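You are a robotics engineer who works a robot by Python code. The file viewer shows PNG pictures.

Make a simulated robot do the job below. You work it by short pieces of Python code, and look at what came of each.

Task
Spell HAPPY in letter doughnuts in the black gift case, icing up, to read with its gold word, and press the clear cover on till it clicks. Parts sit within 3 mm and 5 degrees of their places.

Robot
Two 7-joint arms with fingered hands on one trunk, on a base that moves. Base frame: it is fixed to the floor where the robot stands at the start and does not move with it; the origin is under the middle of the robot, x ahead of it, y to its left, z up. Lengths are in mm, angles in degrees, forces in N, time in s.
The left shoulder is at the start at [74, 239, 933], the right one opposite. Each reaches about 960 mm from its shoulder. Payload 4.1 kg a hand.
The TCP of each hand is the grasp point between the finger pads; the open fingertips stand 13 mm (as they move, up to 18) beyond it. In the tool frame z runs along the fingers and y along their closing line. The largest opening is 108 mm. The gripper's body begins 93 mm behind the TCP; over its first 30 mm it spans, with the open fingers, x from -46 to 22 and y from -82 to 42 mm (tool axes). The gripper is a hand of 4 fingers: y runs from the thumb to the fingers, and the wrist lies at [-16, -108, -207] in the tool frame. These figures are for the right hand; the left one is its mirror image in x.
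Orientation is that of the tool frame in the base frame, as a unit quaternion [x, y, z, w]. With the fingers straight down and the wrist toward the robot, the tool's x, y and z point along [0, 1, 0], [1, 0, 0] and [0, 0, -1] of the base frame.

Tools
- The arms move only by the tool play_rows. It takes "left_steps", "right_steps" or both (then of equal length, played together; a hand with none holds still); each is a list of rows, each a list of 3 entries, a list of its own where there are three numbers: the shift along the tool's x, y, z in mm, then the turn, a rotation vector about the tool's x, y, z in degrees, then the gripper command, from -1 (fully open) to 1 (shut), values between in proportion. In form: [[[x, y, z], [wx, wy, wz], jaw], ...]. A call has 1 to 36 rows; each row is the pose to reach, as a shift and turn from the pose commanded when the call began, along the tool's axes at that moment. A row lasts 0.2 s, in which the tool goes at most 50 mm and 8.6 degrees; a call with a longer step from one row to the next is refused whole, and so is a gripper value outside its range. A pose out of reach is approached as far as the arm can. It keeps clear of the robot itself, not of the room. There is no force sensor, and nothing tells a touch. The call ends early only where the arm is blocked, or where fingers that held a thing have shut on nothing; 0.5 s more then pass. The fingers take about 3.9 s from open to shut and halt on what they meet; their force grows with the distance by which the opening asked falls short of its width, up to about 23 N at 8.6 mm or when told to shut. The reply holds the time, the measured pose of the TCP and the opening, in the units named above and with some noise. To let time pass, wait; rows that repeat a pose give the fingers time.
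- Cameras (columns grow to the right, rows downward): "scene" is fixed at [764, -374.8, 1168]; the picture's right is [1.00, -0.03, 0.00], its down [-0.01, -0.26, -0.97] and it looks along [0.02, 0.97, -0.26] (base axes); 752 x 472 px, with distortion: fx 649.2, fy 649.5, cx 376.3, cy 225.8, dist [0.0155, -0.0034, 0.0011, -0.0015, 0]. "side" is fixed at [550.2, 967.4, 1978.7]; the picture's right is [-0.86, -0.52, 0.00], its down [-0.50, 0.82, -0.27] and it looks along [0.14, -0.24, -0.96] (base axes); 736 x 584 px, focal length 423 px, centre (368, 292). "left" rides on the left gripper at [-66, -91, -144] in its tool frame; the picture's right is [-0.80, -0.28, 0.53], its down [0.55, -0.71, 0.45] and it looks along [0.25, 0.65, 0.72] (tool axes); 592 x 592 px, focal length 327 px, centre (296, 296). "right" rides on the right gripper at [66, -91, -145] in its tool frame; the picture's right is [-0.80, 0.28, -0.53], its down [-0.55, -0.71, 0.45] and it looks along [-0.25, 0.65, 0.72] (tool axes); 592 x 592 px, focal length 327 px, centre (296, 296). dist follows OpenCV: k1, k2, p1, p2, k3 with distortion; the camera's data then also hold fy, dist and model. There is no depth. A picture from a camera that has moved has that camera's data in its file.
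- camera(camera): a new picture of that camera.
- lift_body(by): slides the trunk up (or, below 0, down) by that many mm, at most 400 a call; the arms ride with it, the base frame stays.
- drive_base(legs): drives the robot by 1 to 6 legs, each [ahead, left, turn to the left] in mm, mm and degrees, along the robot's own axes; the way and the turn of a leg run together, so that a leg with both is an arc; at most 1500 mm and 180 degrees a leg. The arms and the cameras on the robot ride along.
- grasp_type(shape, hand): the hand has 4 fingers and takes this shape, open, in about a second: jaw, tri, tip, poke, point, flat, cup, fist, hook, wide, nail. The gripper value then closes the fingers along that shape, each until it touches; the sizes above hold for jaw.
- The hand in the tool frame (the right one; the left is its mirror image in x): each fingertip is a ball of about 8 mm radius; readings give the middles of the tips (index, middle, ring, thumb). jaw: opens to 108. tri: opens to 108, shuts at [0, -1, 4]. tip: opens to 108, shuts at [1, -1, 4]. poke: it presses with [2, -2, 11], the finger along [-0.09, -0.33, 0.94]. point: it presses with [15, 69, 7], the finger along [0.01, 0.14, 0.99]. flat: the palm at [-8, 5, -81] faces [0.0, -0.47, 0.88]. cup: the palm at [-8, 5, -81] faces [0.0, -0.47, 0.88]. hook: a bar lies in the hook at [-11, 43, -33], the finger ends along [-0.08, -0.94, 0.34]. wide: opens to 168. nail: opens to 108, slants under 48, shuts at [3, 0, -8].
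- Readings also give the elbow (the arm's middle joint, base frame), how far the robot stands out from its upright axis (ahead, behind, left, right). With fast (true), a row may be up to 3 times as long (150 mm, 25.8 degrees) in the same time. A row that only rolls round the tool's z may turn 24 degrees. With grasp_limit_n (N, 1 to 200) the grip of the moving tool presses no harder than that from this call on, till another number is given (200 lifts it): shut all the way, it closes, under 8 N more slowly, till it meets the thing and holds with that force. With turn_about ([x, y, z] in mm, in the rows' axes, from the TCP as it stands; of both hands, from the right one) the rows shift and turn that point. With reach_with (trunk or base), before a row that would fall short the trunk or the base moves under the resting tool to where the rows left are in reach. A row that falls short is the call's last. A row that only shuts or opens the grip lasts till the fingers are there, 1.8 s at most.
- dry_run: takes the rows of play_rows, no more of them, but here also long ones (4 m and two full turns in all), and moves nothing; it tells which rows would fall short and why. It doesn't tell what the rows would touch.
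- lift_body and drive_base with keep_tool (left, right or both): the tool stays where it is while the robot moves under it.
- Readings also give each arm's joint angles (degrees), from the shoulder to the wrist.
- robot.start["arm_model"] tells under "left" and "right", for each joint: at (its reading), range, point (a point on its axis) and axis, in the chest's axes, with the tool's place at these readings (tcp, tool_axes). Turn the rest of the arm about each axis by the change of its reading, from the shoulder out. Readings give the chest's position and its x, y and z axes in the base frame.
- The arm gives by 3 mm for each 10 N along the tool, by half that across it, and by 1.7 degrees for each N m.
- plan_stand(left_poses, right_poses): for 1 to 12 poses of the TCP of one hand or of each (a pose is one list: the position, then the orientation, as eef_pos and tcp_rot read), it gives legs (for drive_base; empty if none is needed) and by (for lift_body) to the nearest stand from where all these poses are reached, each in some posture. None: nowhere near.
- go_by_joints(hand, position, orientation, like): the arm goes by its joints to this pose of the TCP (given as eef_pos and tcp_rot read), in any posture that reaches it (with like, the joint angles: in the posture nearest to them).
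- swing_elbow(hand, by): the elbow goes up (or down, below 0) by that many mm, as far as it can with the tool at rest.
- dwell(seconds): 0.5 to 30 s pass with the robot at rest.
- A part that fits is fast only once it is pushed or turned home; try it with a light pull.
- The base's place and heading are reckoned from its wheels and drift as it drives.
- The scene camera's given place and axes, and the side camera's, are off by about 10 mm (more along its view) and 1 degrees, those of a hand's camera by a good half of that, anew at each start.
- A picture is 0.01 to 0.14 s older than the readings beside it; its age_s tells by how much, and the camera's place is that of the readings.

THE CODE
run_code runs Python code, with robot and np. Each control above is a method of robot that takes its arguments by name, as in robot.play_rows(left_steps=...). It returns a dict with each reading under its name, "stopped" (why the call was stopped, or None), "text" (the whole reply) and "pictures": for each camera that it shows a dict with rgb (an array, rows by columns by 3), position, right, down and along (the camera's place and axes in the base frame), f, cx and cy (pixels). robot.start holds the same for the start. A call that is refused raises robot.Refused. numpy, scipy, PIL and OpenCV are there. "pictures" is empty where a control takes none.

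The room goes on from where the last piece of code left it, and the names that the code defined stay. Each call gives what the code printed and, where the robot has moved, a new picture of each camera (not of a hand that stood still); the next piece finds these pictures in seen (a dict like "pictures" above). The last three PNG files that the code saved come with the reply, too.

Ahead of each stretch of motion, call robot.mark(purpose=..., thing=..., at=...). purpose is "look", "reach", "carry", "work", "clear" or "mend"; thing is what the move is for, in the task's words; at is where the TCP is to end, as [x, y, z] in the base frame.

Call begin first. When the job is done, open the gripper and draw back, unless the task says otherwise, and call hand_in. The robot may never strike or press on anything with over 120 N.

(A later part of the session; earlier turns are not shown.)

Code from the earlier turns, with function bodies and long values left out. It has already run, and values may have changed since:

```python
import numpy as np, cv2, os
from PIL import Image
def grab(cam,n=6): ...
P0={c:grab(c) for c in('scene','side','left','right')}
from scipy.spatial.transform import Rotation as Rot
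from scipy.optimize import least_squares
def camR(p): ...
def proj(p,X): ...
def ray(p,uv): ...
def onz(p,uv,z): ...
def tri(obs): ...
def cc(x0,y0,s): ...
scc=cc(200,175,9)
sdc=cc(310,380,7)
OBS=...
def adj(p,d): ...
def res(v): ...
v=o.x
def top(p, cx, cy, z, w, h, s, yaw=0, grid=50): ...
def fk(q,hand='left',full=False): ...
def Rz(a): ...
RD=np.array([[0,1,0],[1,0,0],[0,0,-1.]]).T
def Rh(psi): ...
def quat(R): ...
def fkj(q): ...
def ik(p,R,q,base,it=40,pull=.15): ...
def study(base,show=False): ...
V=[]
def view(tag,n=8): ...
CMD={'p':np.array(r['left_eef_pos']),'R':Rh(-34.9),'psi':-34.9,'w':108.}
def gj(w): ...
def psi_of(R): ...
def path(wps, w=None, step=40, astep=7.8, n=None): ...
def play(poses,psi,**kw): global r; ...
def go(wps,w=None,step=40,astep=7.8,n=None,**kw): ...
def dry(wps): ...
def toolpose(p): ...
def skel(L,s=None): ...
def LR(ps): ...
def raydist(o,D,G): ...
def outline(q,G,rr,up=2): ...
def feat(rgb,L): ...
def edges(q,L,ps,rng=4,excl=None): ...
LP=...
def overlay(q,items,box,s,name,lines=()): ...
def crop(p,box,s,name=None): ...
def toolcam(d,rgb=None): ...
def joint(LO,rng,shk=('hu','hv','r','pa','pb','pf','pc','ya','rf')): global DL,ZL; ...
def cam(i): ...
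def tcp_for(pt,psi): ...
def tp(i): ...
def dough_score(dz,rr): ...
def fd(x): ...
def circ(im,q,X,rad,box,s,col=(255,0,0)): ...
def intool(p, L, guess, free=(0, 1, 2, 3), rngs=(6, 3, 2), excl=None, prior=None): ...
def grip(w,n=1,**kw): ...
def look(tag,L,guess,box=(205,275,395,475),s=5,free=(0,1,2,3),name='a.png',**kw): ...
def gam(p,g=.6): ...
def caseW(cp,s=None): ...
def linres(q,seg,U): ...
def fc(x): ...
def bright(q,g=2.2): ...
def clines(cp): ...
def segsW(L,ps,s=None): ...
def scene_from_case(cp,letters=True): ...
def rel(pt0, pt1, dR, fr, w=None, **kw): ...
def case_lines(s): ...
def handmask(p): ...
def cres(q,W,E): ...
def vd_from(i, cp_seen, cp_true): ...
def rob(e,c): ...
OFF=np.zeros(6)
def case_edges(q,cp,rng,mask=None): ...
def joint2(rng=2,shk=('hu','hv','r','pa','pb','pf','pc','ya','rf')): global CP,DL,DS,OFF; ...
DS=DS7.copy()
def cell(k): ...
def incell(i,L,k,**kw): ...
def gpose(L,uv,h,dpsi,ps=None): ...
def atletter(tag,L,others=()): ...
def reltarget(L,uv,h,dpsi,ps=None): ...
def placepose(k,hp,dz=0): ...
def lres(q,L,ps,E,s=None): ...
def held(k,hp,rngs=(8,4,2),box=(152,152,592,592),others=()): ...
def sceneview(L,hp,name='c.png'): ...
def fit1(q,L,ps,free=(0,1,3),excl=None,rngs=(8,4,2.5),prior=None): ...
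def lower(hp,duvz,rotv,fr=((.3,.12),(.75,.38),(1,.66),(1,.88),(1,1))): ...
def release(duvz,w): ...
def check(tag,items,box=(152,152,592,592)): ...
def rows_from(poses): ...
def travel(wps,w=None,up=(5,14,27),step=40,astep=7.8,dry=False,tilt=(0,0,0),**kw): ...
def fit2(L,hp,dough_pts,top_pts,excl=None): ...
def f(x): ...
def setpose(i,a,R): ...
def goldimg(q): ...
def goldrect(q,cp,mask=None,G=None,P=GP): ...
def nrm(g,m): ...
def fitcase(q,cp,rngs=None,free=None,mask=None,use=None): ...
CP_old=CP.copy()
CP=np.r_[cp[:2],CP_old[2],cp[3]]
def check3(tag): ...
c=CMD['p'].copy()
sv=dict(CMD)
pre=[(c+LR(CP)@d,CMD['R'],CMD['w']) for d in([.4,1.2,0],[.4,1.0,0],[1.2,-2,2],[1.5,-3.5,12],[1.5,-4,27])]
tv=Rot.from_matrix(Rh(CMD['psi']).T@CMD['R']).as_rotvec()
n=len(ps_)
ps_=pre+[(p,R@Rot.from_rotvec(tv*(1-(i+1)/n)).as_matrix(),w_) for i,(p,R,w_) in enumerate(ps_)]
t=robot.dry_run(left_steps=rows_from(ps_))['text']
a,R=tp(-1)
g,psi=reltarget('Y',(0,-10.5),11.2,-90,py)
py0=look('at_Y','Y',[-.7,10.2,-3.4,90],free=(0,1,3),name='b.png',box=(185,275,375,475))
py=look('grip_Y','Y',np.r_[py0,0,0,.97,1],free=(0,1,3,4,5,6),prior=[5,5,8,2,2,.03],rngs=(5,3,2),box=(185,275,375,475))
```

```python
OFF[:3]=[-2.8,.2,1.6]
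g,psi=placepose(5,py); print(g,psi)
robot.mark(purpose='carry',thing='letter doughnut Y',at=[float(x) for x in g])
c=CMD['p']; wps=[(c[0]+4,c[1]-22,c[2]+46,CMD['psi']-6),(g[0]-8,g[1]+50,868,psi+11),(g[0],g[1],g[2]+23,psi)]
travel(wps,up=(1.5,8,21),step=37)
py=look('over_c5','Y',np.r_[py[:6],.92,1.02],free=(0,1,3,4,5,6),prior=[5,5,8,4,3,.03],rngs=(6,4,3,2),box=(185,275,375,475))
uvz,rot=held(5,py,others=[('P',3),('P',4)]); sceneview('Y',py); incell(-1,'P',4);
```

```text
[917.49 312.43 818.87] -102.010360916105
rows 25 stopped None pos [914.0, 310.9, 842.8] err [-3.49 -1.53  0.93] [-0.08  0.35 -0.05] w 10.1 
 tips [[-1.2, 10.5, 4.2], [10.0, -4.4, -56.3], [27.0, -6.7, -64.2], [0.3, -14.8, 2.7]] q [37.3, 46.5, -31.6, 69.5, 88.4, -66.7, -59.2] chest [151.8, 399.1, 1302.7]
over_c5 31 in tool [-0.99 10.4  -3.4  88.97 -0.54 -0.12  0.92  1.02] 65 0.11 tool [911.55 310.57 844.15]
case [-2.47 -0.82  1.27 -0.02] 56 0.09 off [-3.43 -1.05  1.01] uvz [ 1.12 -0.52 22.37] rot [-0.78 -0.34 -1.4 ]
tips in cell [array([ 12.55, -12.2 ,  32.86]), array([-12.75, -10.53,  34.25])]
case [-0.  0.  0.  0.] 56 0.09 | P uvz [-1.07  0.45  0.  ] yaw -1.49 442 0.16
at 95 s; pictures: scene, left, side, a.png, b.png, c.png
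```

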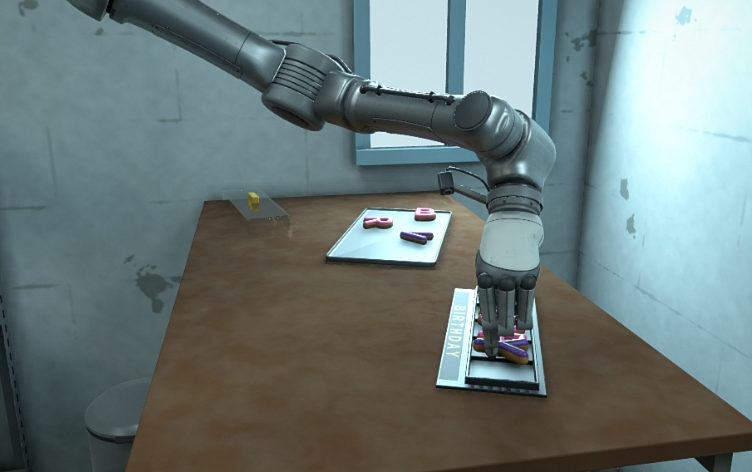

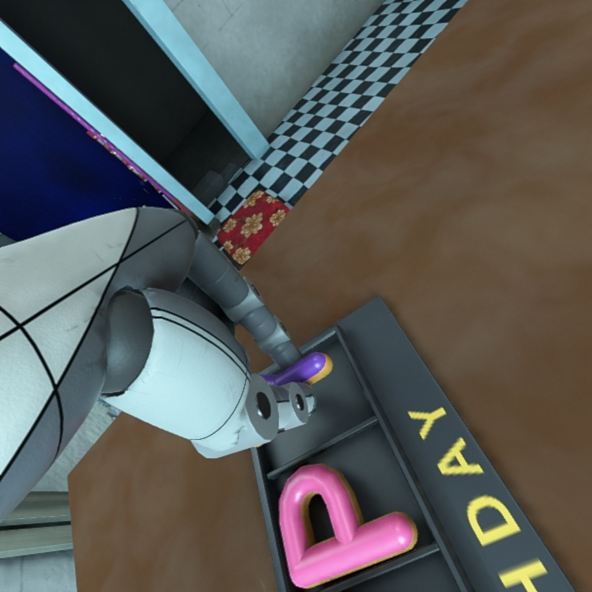

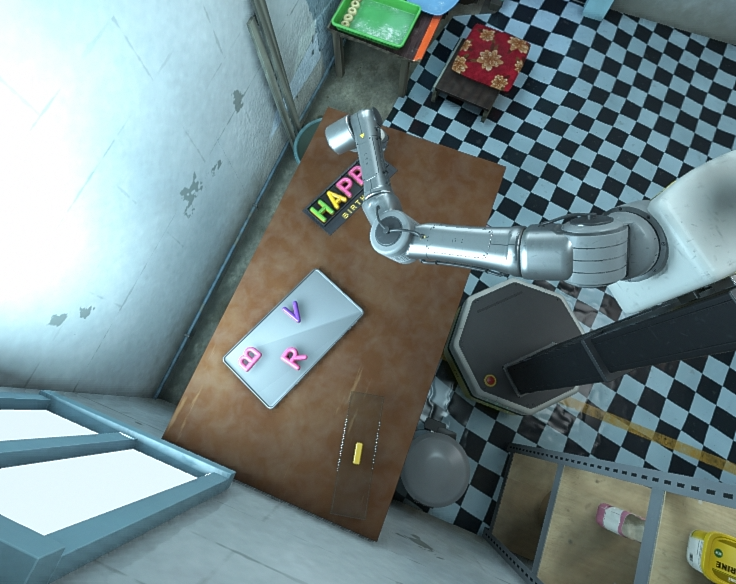

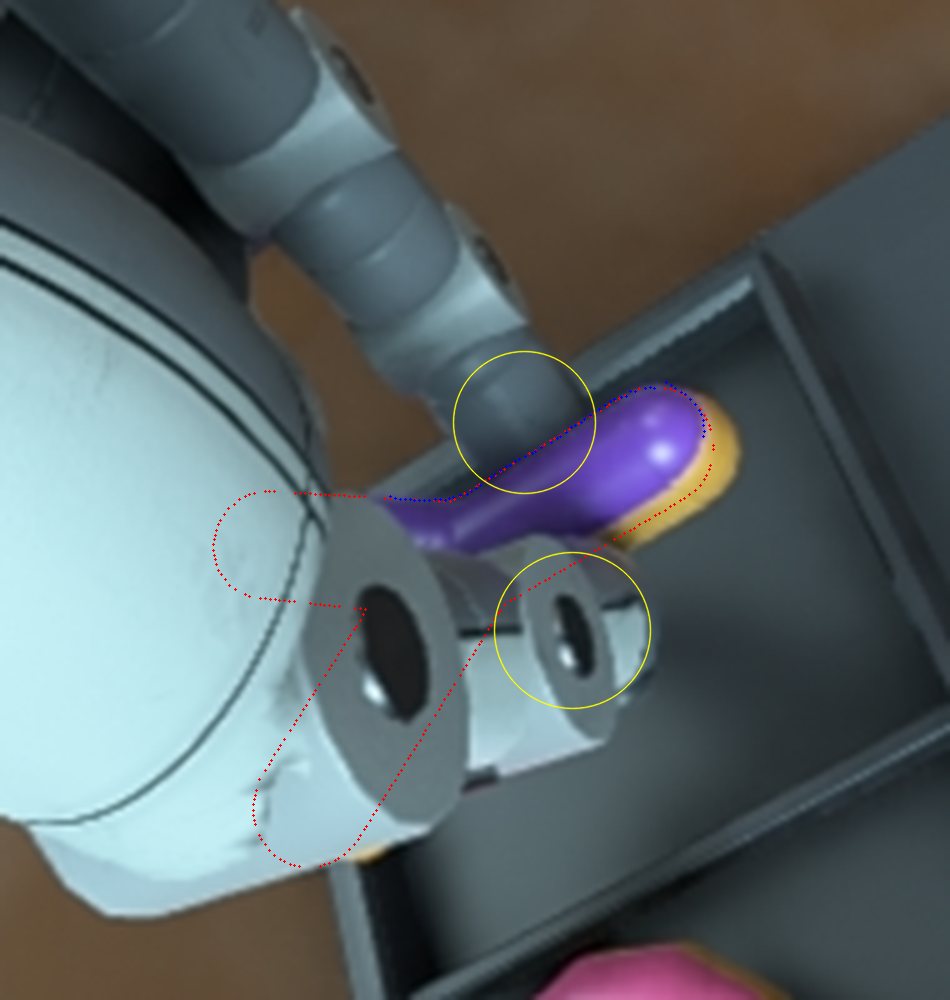

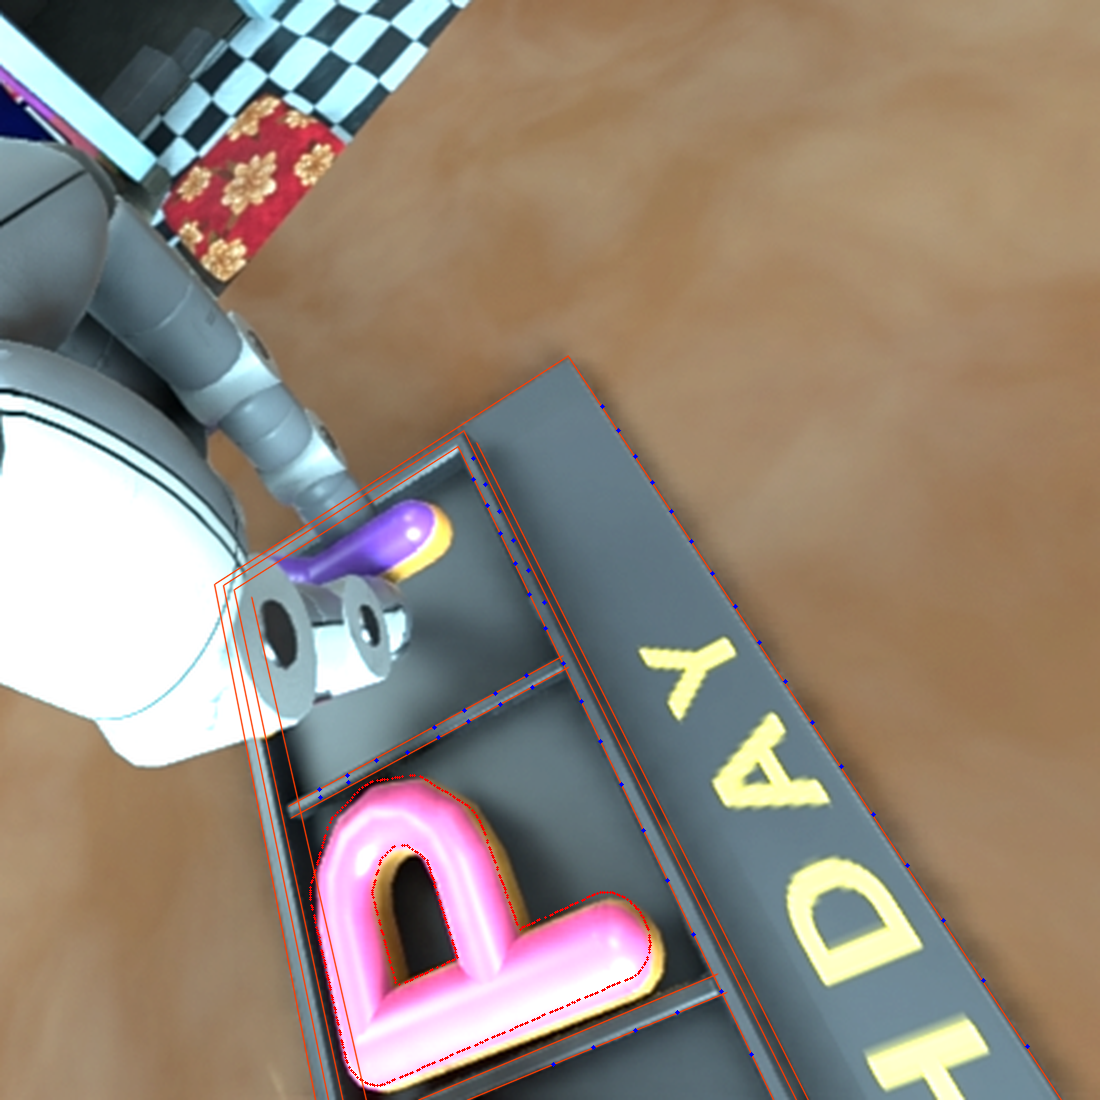

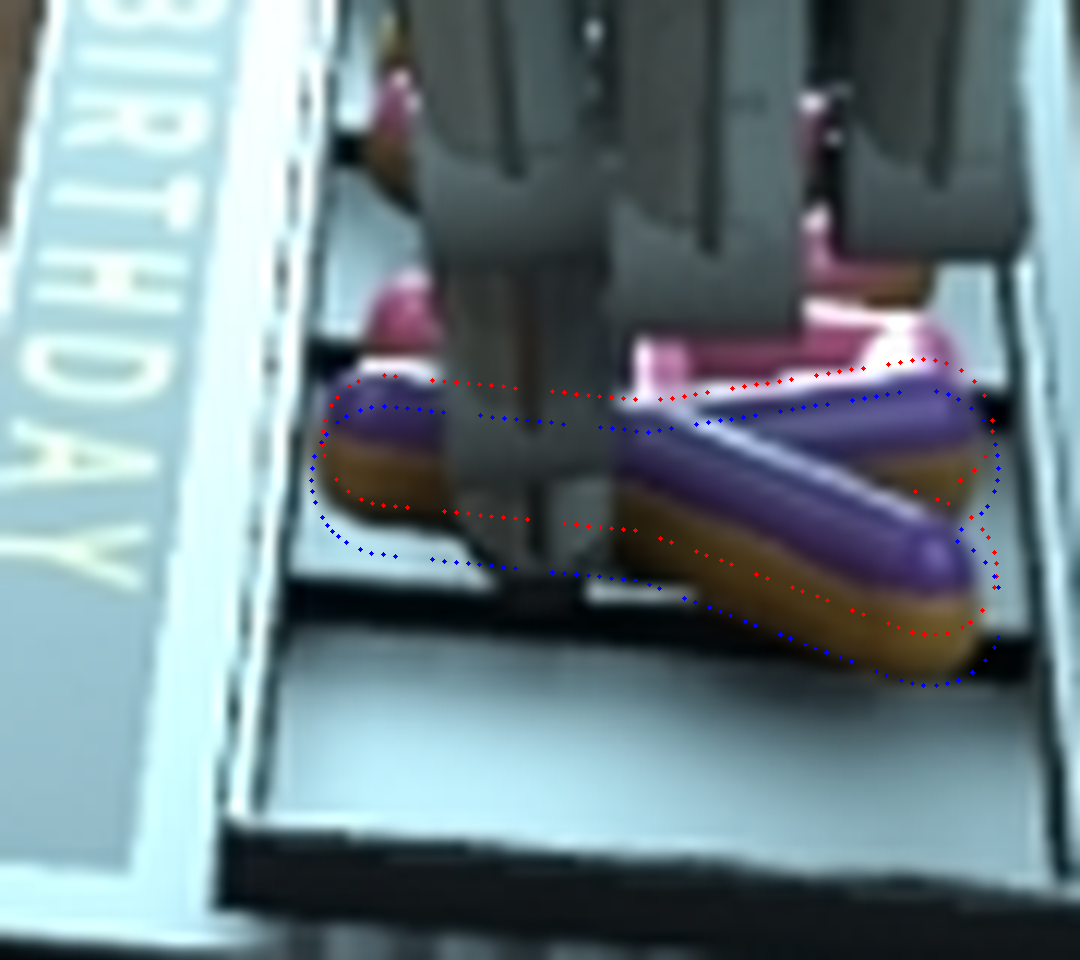

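```python
_,_,_,q=intool(V[-1],'Y',py,free=(0,),rngs=(3,))
ch=cc(185,275,5); Df=ray(q,np.array([ch(738,450),ch(718,495),ch(640,545),ch(360,863),ch(385,848)]))
a,R=tp(-1); Rl=R@RD.T; qs=adj(P0['scene'],DS); u=proj(qs,a).astype(int); c_=cc(u[0]-45,u[1]-35,12)
D1=ray(qs,np.array([c_(*x) for x in[(312,465),(375,523),(430,528),(630,562),(760,622),(920,686),(980,622),(984,460)]])); D2=ray(qs,np.array([c_(*x) for x in[(395,357),(700,400),(920,360)]]))
E=edges(q,'Y',py,4)
def f(x):
    G0=segsW('Y',x[:8]);G=G0@Rl.T+a
    return np.r_[rob(lres(q,'Y',x[:8],E)-x[8],.4)*.3,2*(raydist(q['position'],Df,G0-LR(x)[:,2]*4.2)[0]-6.8),raydist(qs['position'],D1,G-Rl@LR(x)[:,2]*4.2)[0]-6.7,raydist(qs['position'],D2,G)[0]-6.1,(x[7]-1.01)/.02,(x[8]+.3)/.3]
o=least_squares(f,np.r_[py,0],x_scale='jac'); py=o.x[:8]
uvz=LR(CP).T@(a+Rl@py[:3]-cell(5)); rot=Rot.from_matrix(LR(CP).T@Rl@LR(py)).as_rotvec(degrees=True)
print(o.x,o.fun[len(E):],'uvz',uvz,rot); sceneview('Y',py)
```

```text
[-1.06  9.55 -2.41 88.38 -3.98  1.32  0.87  1.01 -0.36] [ 0.5  -0.16 -0.32 -0.05  0.08 -0.4  -0.25 -0.6  -0.51 -0.3   0.04 -0.17  0.08 -0.44 -1.35  0.36  0.18 -0.21] uvz [ 1.05 -1.36 23.36] [-4.18  1.16 -1.99]
at 95 s; pictures: c.png
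```

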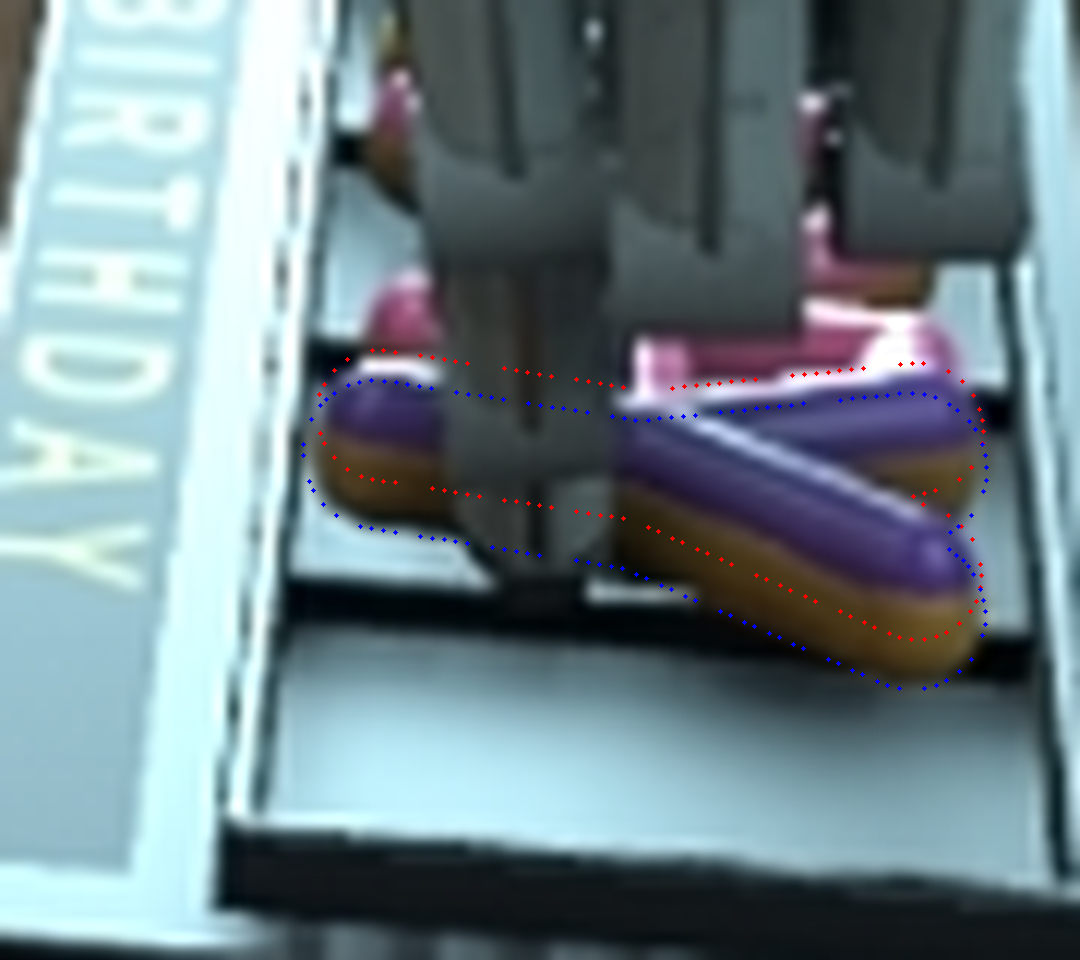

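```python
lower(py,[-1.1,1.7,-22.5],[3.6,-.8,1.7])
p=view('in_c5'); p['cmd']=dict(CMD)
uvz,rot=held(5,py,others=[('P',4),('Y',5)]); sceneview('Y',py)
overlay(dict(q,rgb=p['rgb']),[('Y',py,None)],(185,275,375,475),5,'a.png');
```

```text
rows 5 stopped None pos [916.4, 311.9, 820.0] err [-2.93 -1.11  1.21] [0.15 0.29 0.  ] w 10.1 
 tips [[-1.2, 10.5, 4.2], [10.0, -4.4, -56.3], [27.0, -6.7, -64.2], [0.3, -14.8, 2.7]] q [34.6, 45.6, -31.4, 70.4, 85.6, -61.4, -59.8] chest [151.7, 399.2, 1302.7]
case [-0.05 -0.33  0.28  0.1 ] 48 0.13 off [-3.55 -1.62  1.34] uvz [0.43 0.43 1.18] rot [-0.75  0.56 -0.28]
tips in cell [array([12.27, -9.94, 10.16]), array([-13.08,  -9.11,  11.36])]
at 96 s; pictures: scene, left, side, b.png, c.png, a.png
```

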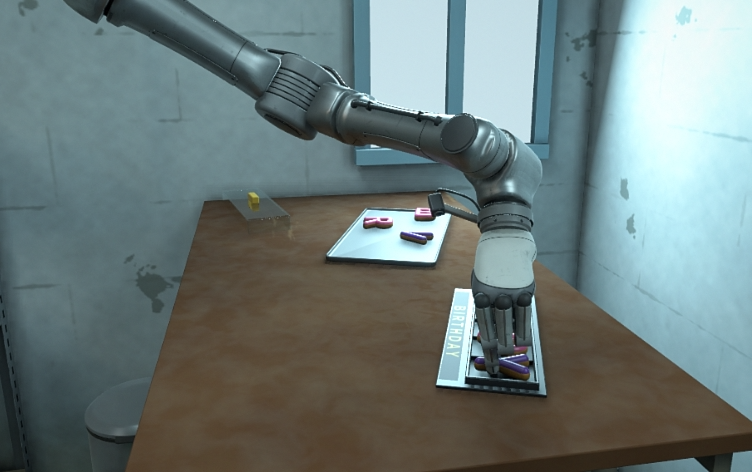

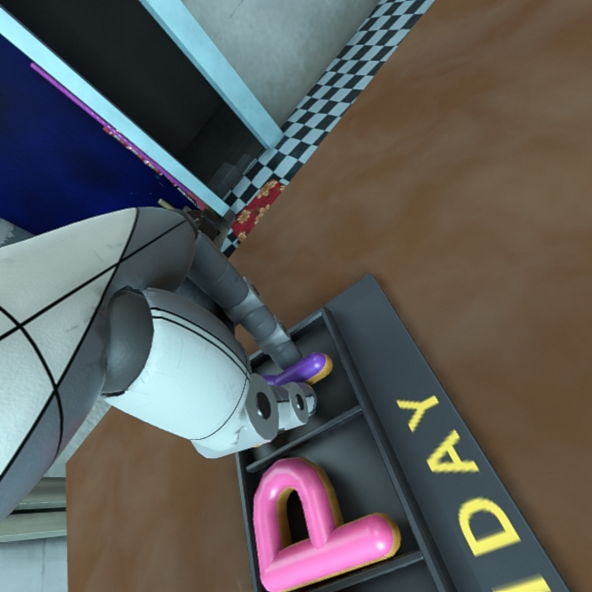

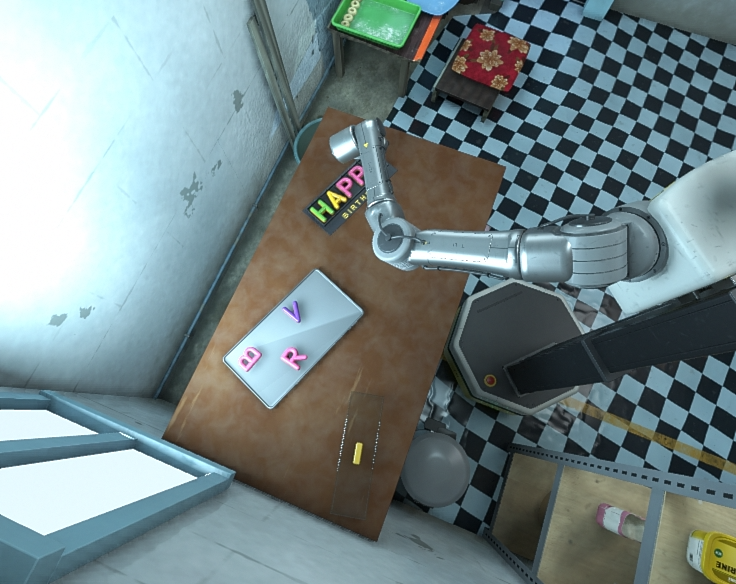

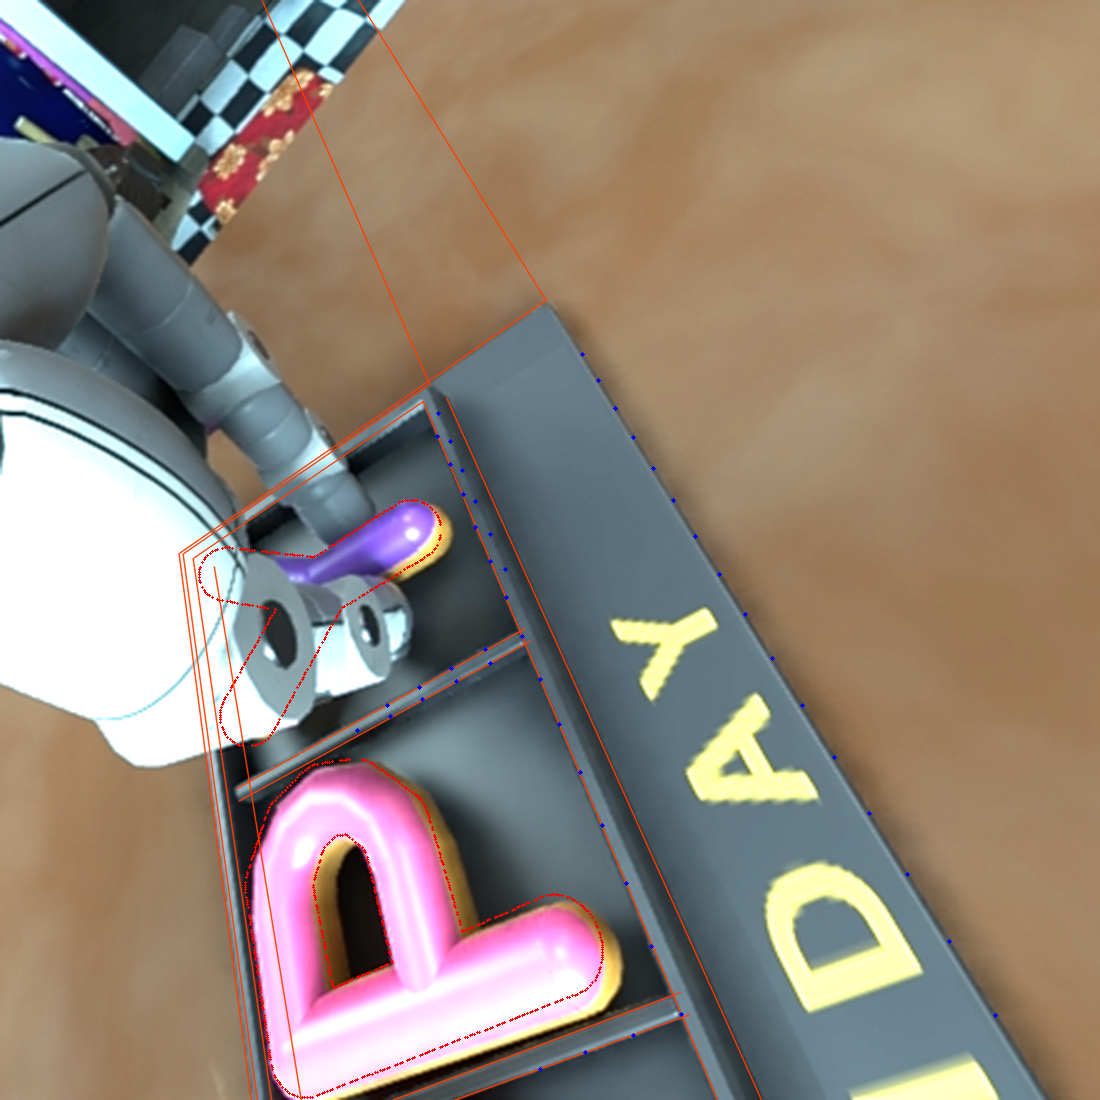

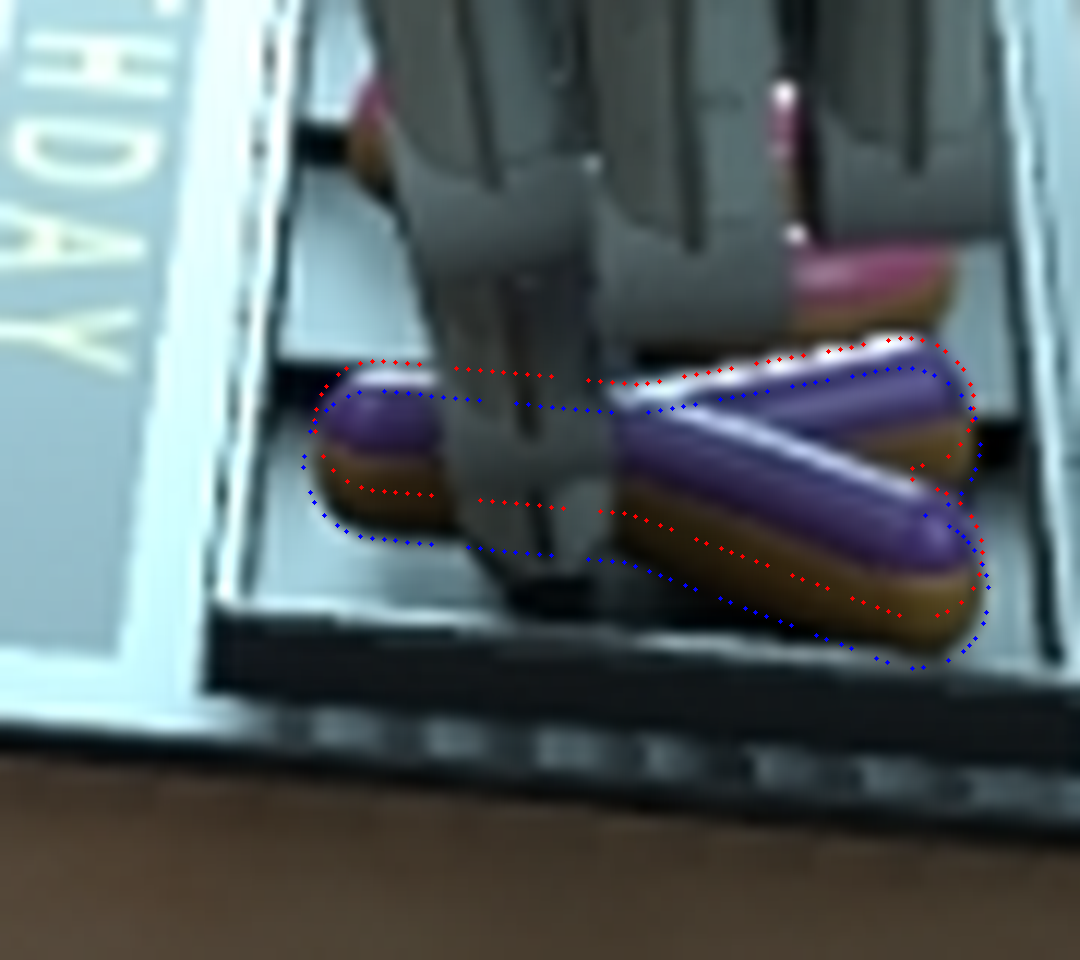

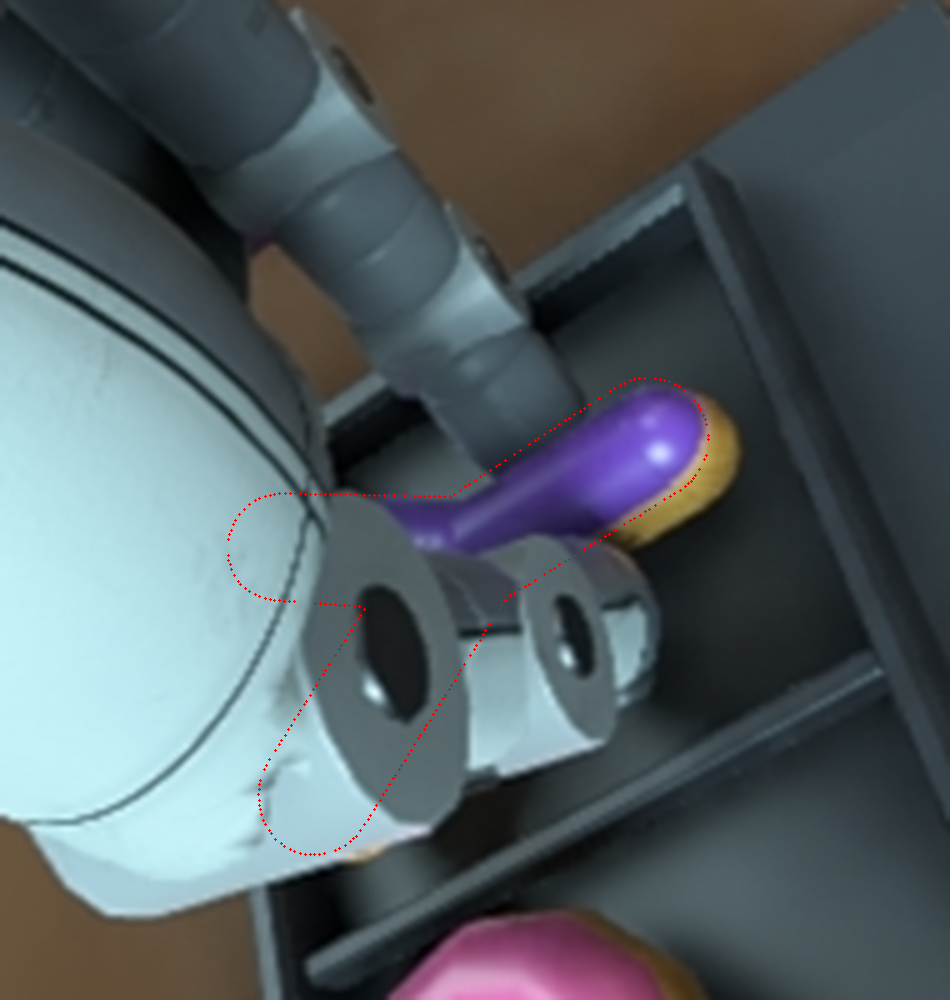

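```python
release([0,0,0],19.5)
check('rel_Y',[('P',4),('Y',5)])
sceneview('Y',np.r_[py[:6],1,1])
# side camera tied to the robot's present frame through the letters and the case at the start
DD=v[6:12].copy(); W=caseW(CP_old)
for g_ in(5,3,2):
    qd=adj(P0['side'],DD); EE={L:edges(qd,L,LP[L],g_) for L in('P1','P2','V','Y','R','A')}
    def fs(d):
        q=adj(P0['side'],d)
        return np.concatenate([rob(lres(q,L,LP[L],E),1.5)*.5 for L,E in EE.items()]+[(proj(q,W[n][e])-OBS[k]['side'])/.4 for k,n,e in(('plate_nl','plN',0),('plate_nr','plN',1),('plate_fr','plF',1),('plate_fl','plF',0))]+[d/[10,10,15,1,1,1]])
    DD=least_squares(fs,DD).x
qd=adj(P0['side'],DD); qs=adj(P0['scene'],DS); print(DD)
print('grip top',tri([(qd,sdc(335,513)),(qs,scc(482,180))]))
print('corners',tri([(qd,sdc(289,78)),(qs,scc(810,366))]),tri([(qd,sdc(518,116)),(qs,scc(430,412))]),tri([(qd,sdc(146,934)),(qs,scc(525,116))]),tri([(qd,sdc(386,976)),(qs,scc(200,152))]),sep='\n')
```

```text
rows 1 stopped None pos [916.4, 311.9, 820.2] err [-2.93 -1.11  1.41] [ 0.15  0.29 -0.01] w 18.3 
 tips [[-0.3, 16.8, 5.2], [9.1, -4.1, -52.4], [27.4, -7.1, -59.8], [0.9, -18.5, 2.7]] q [34.6, 45.6, -31.4, 70.5, 85.6, -61.4, -59.7] chest [151.6, 399.3, 1302.7]
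case [-0.09 -0.37  0.22  0.11] 46 0.12 | P uvz [-1.03  0.38  0.  ] yaw -1.52 460 0.13
case [-0.  0. -0.  0.] 46 0.12 | Y uvz [0.04 0.4  0.  ] yaw 0.76 116 0.17
tips in case [array([18.52, -8.87,  9.49]), array([-16.83,  -8.62,  11.53])]
[  8.58   2.72 -14.72   0.04  -0.24  -0.08]
grip top (array([ 515.42, 1068.14,  850.53]), [array([-0.46, -0.19]), array([-0.57,  0.02])])
corners
(array([610.95, 945.98, 833.04]), [array([-0.18, -0.08]), array([-0.25,  0.03])])
(array([528.99, 912.76, 831.85]), [array([-0.18, -0.07]), array([-0.26,  0.01])])
(array([ 499.88, 1223.55,  833.69]), [array([-0.8 , -0.35]), array([-0.88,  0.04])])
(array([ 418.57, 1191.05,  831.57]), [array([-0.25, -0.1 ]), array([-0.28, -0.  ])])
at 97 s; pictures: scene, left, side, b.png, c.png
```

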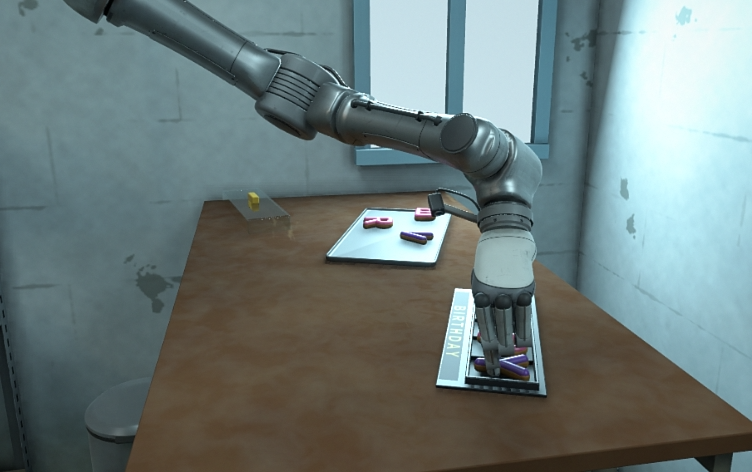

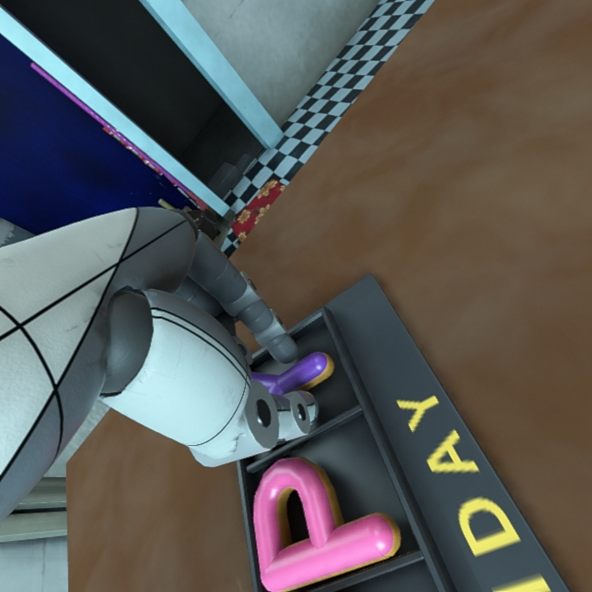

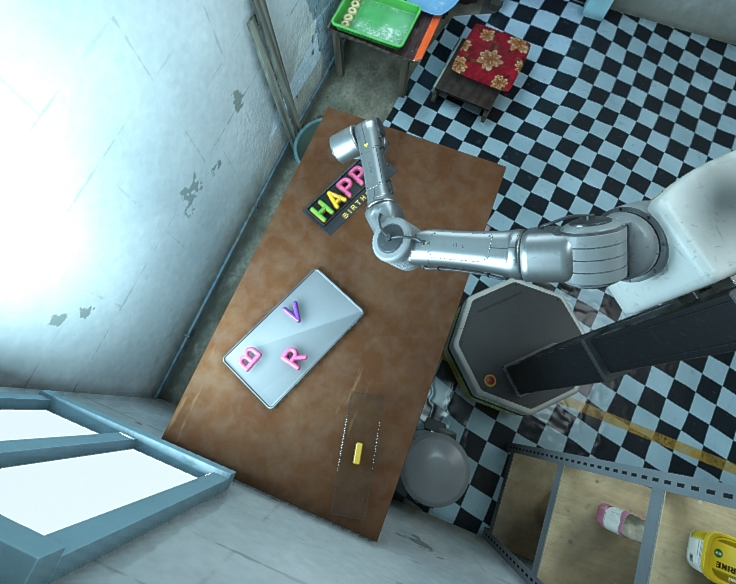

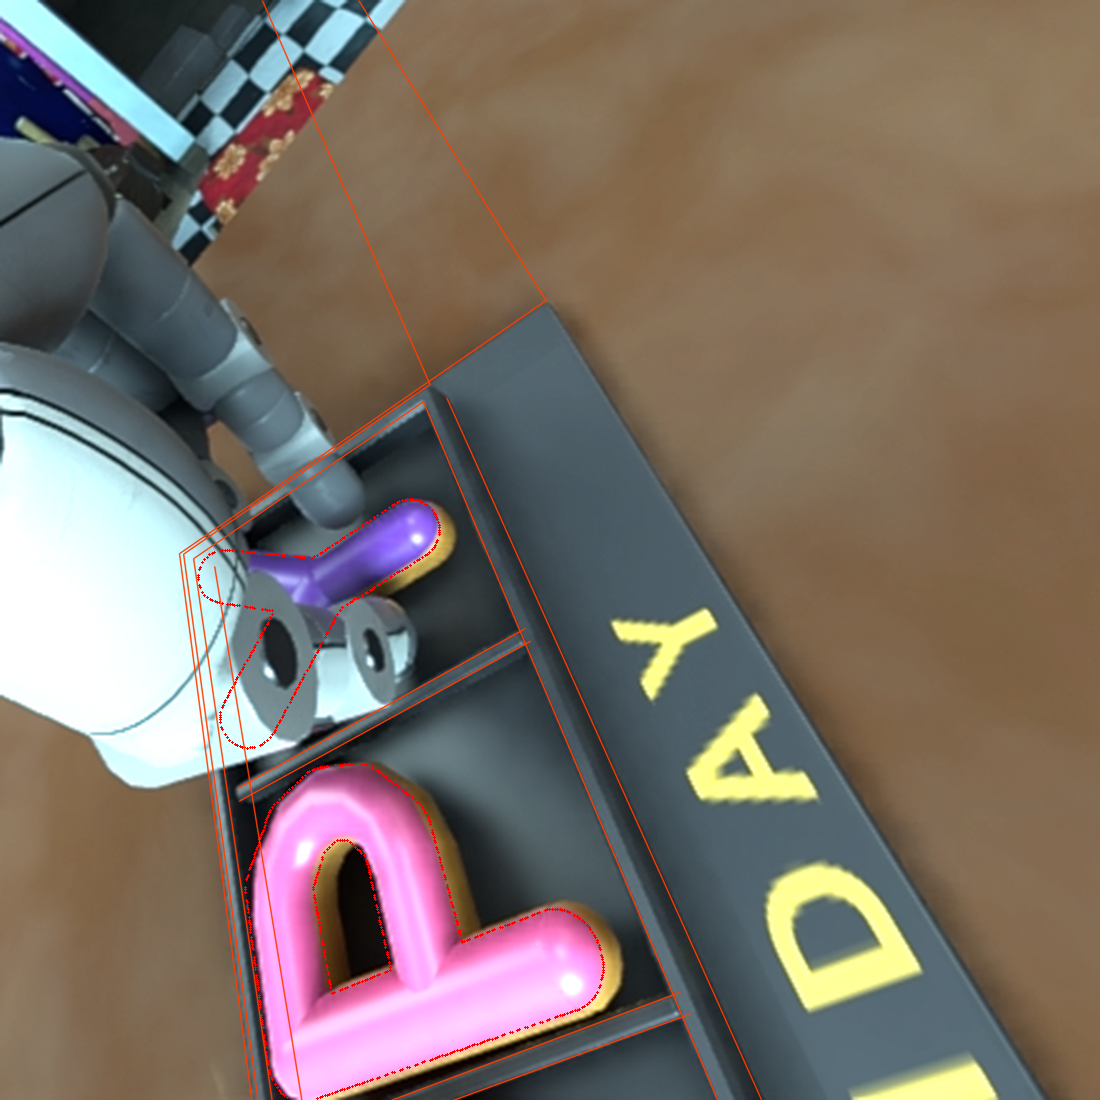

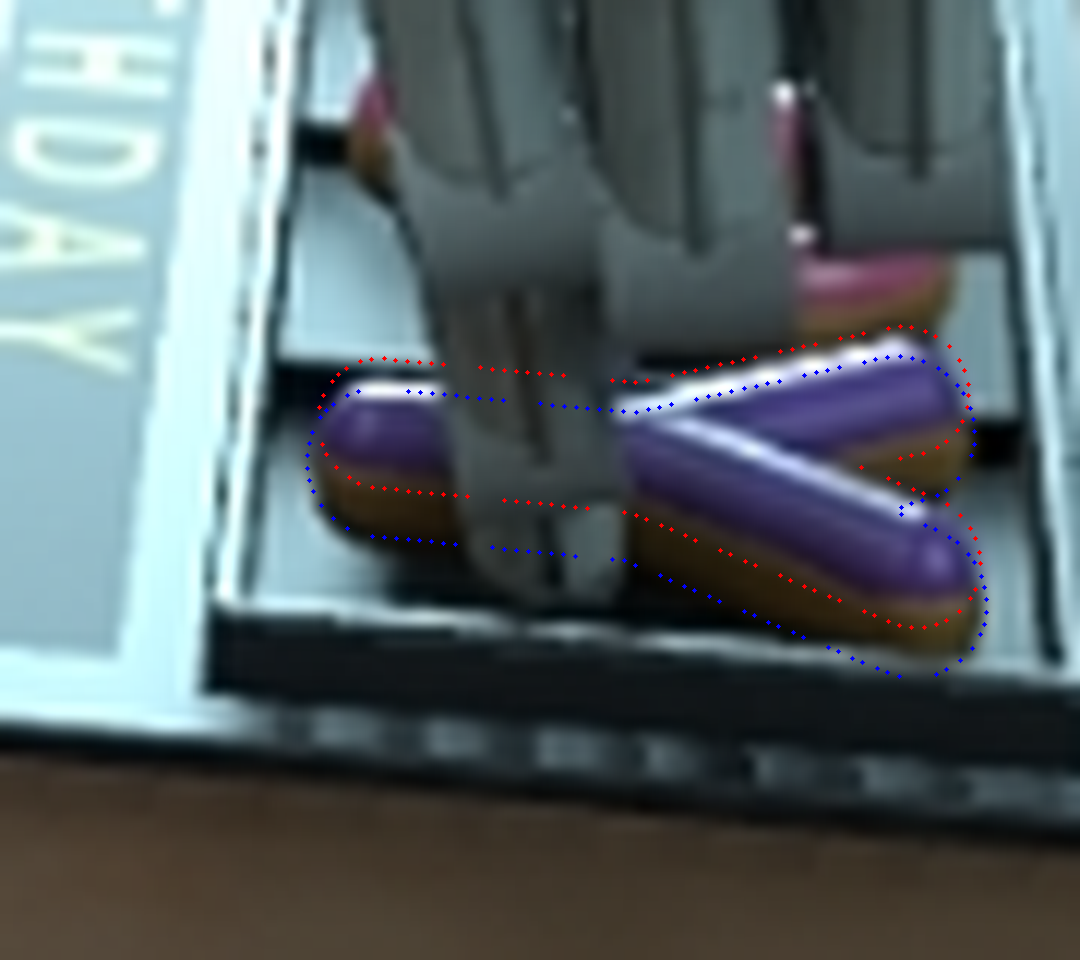

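```python
robot.mark(purpose='reach',thing='clear cover',at=[515,1068,846])
c=CMD['p']; travel([(c[0]-2,c[1]+16,c[2]+50,CMD['psi']+6),(865,575,930,-30)])
r=robot.grasp_type(shape='tri',hand='left'); CMD['w']=108.; print(r['left_fingertips'],r['left_eef_pos'])
p=view('word'); p['cmd']=dict(CMD)
its=[(L,incell(-1,L,k,rngs=(4,3,2)),None) for L,k in zip('HAPPY',range(1,6))]
overlay(bright(cam(-1),1.2),its,(270,100,560,400),3.6,'a.png',clines(CP))
Image.fromarray(top(cam(-1),CP[0],CP[1],CP[2]+9,330,150,4,yaw=CP[3],grid=0)).save('b.png')
```

```text
rows 14 stopped None pos [864.5, 573.2, 933.1] err [-0.5 -1.8  3.1] [-0.04 -0.16  0.1 ] w 18.5 
 tips [[-0.3, 16.8, 5.2], [10.0, -4.0, -50.9], [27.4, -7.1, -59.8], [1.0, -19.6, 2.5]] q [-13.4, 65.2, -0.2, 116.6, 44.3, -55.6, 31.1] chest [149.8, 400.8, 1303.2]
[[-8.5, 60.5, 3.5], [9.7, 54.5, 4.6], [27.4, -7.1, -59.8], [6.2, -60.2, 1.6]] [864.4, 574.3, 931.2]
case [-0.54 -0.4   1.17 -0.05] 129 0.49 | H uvz [-0.12 -0.92  0.  ] yaw -0.04 177 0.29
case [-0.    0.02  0.01  0.01] 128 0.5 | A uvz [-0.12 -0.5   0.  ] yaw -0.32 150 0.12
case [ 0. -0. -0.  0.] 129 0.5 | P uvz [-0.46 -0.09  0.  ] yaw -1.41 153 0.32
case [ 0.  0. -0.  0.] 129 0.5 | P uvz [-1.12  0.31  0.  ] yaw -1.68 166 0.29
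case [-0.   -0.02 -0.   -0.01] 129 0.49 | Y uvz [0.2  0.37 0.  ] yaw -0.43 141 0.23
at 102 s; pictures: scene, left, side, a.png, b.png
```

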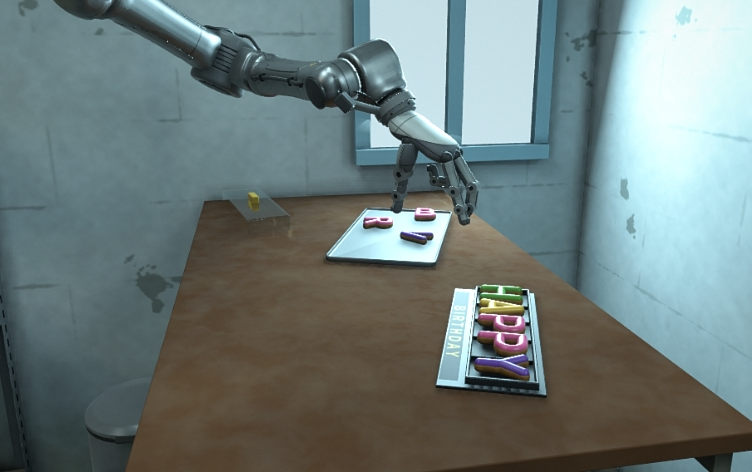

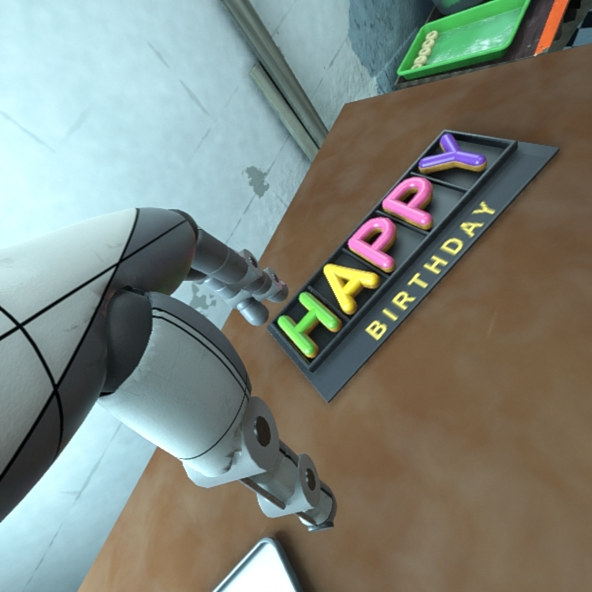

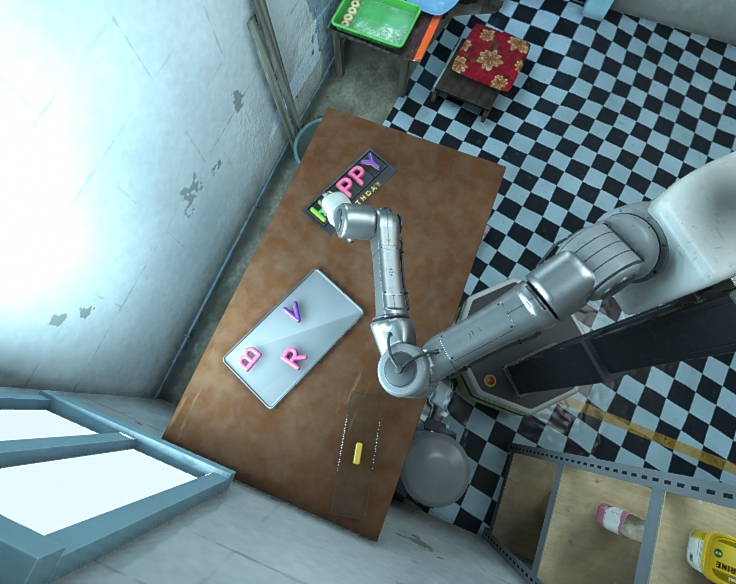

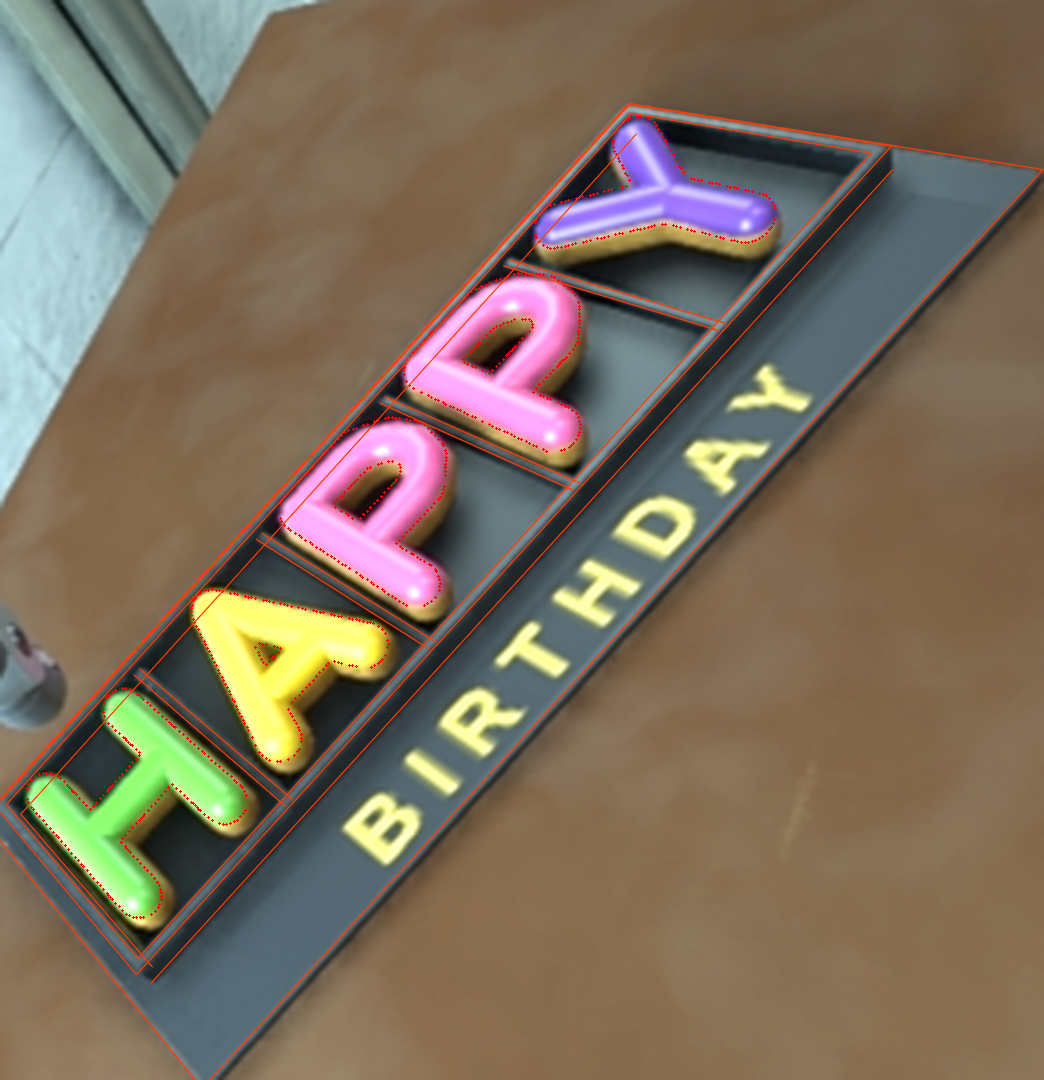

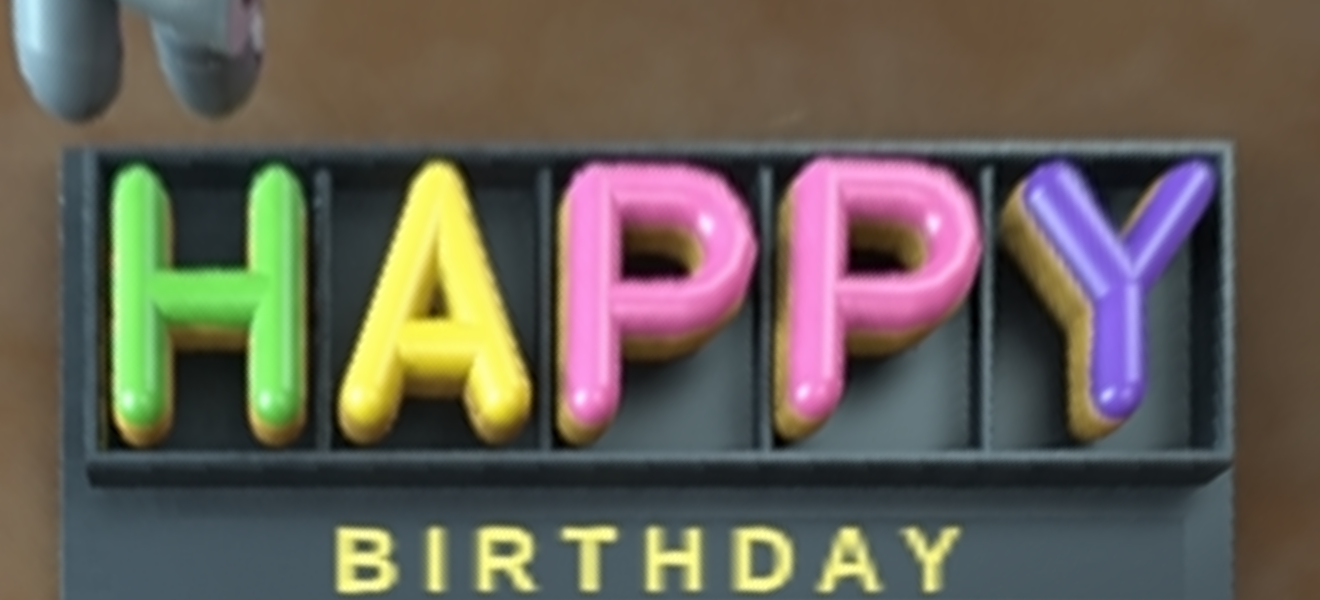

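```python
travel([(545,1030,905,17),(516.5,1068.3,878,21.8)],w=42,up=())
print(r['left_elbow'])
p=view('pre_cover',16); p['cmd']=dict(CMD)
def enh(p,box,s,name,lo=None,hi=None):
    a=p['rgb'].astype(float); sub=a[box[1]:box[3],box[0]:box[2]].reshape(-1,3)
    lo=np.percentile(sub,4,axis=0) if lo is None else lo; hi=np.percentile(sub,92,axis=0) if hi is None else hi
    q=dict(p,rgb=np.clip((a-lo)/(hi-lo)*255,0,255).astype(np.uint8)); crop(q,box,s,name); return q
enh(p,(0,130,592,592),2.2,'a.png');
```

```text
rows 18 stopped None pos [515.8, 1068.6, 879.4] err [-0.7  0.3  1.4] [-0.32 -0.06 -0.2 ] w 42.7 
 tips [[-9.5, 29.4, 4.1], [9.0, 28.4, 4.7], [27.4, -7.1, -59.8], [2.7, -29.0, 2.8]] q [-50.4, 17.9, 64.0, 104.6, 56.8, -59.1, -5.8] chest [147.6, 401.0, 1303.8]
[151.0, 814.7, 1079.7]
at 106 s; pictures: scene, left, side, a.png
```

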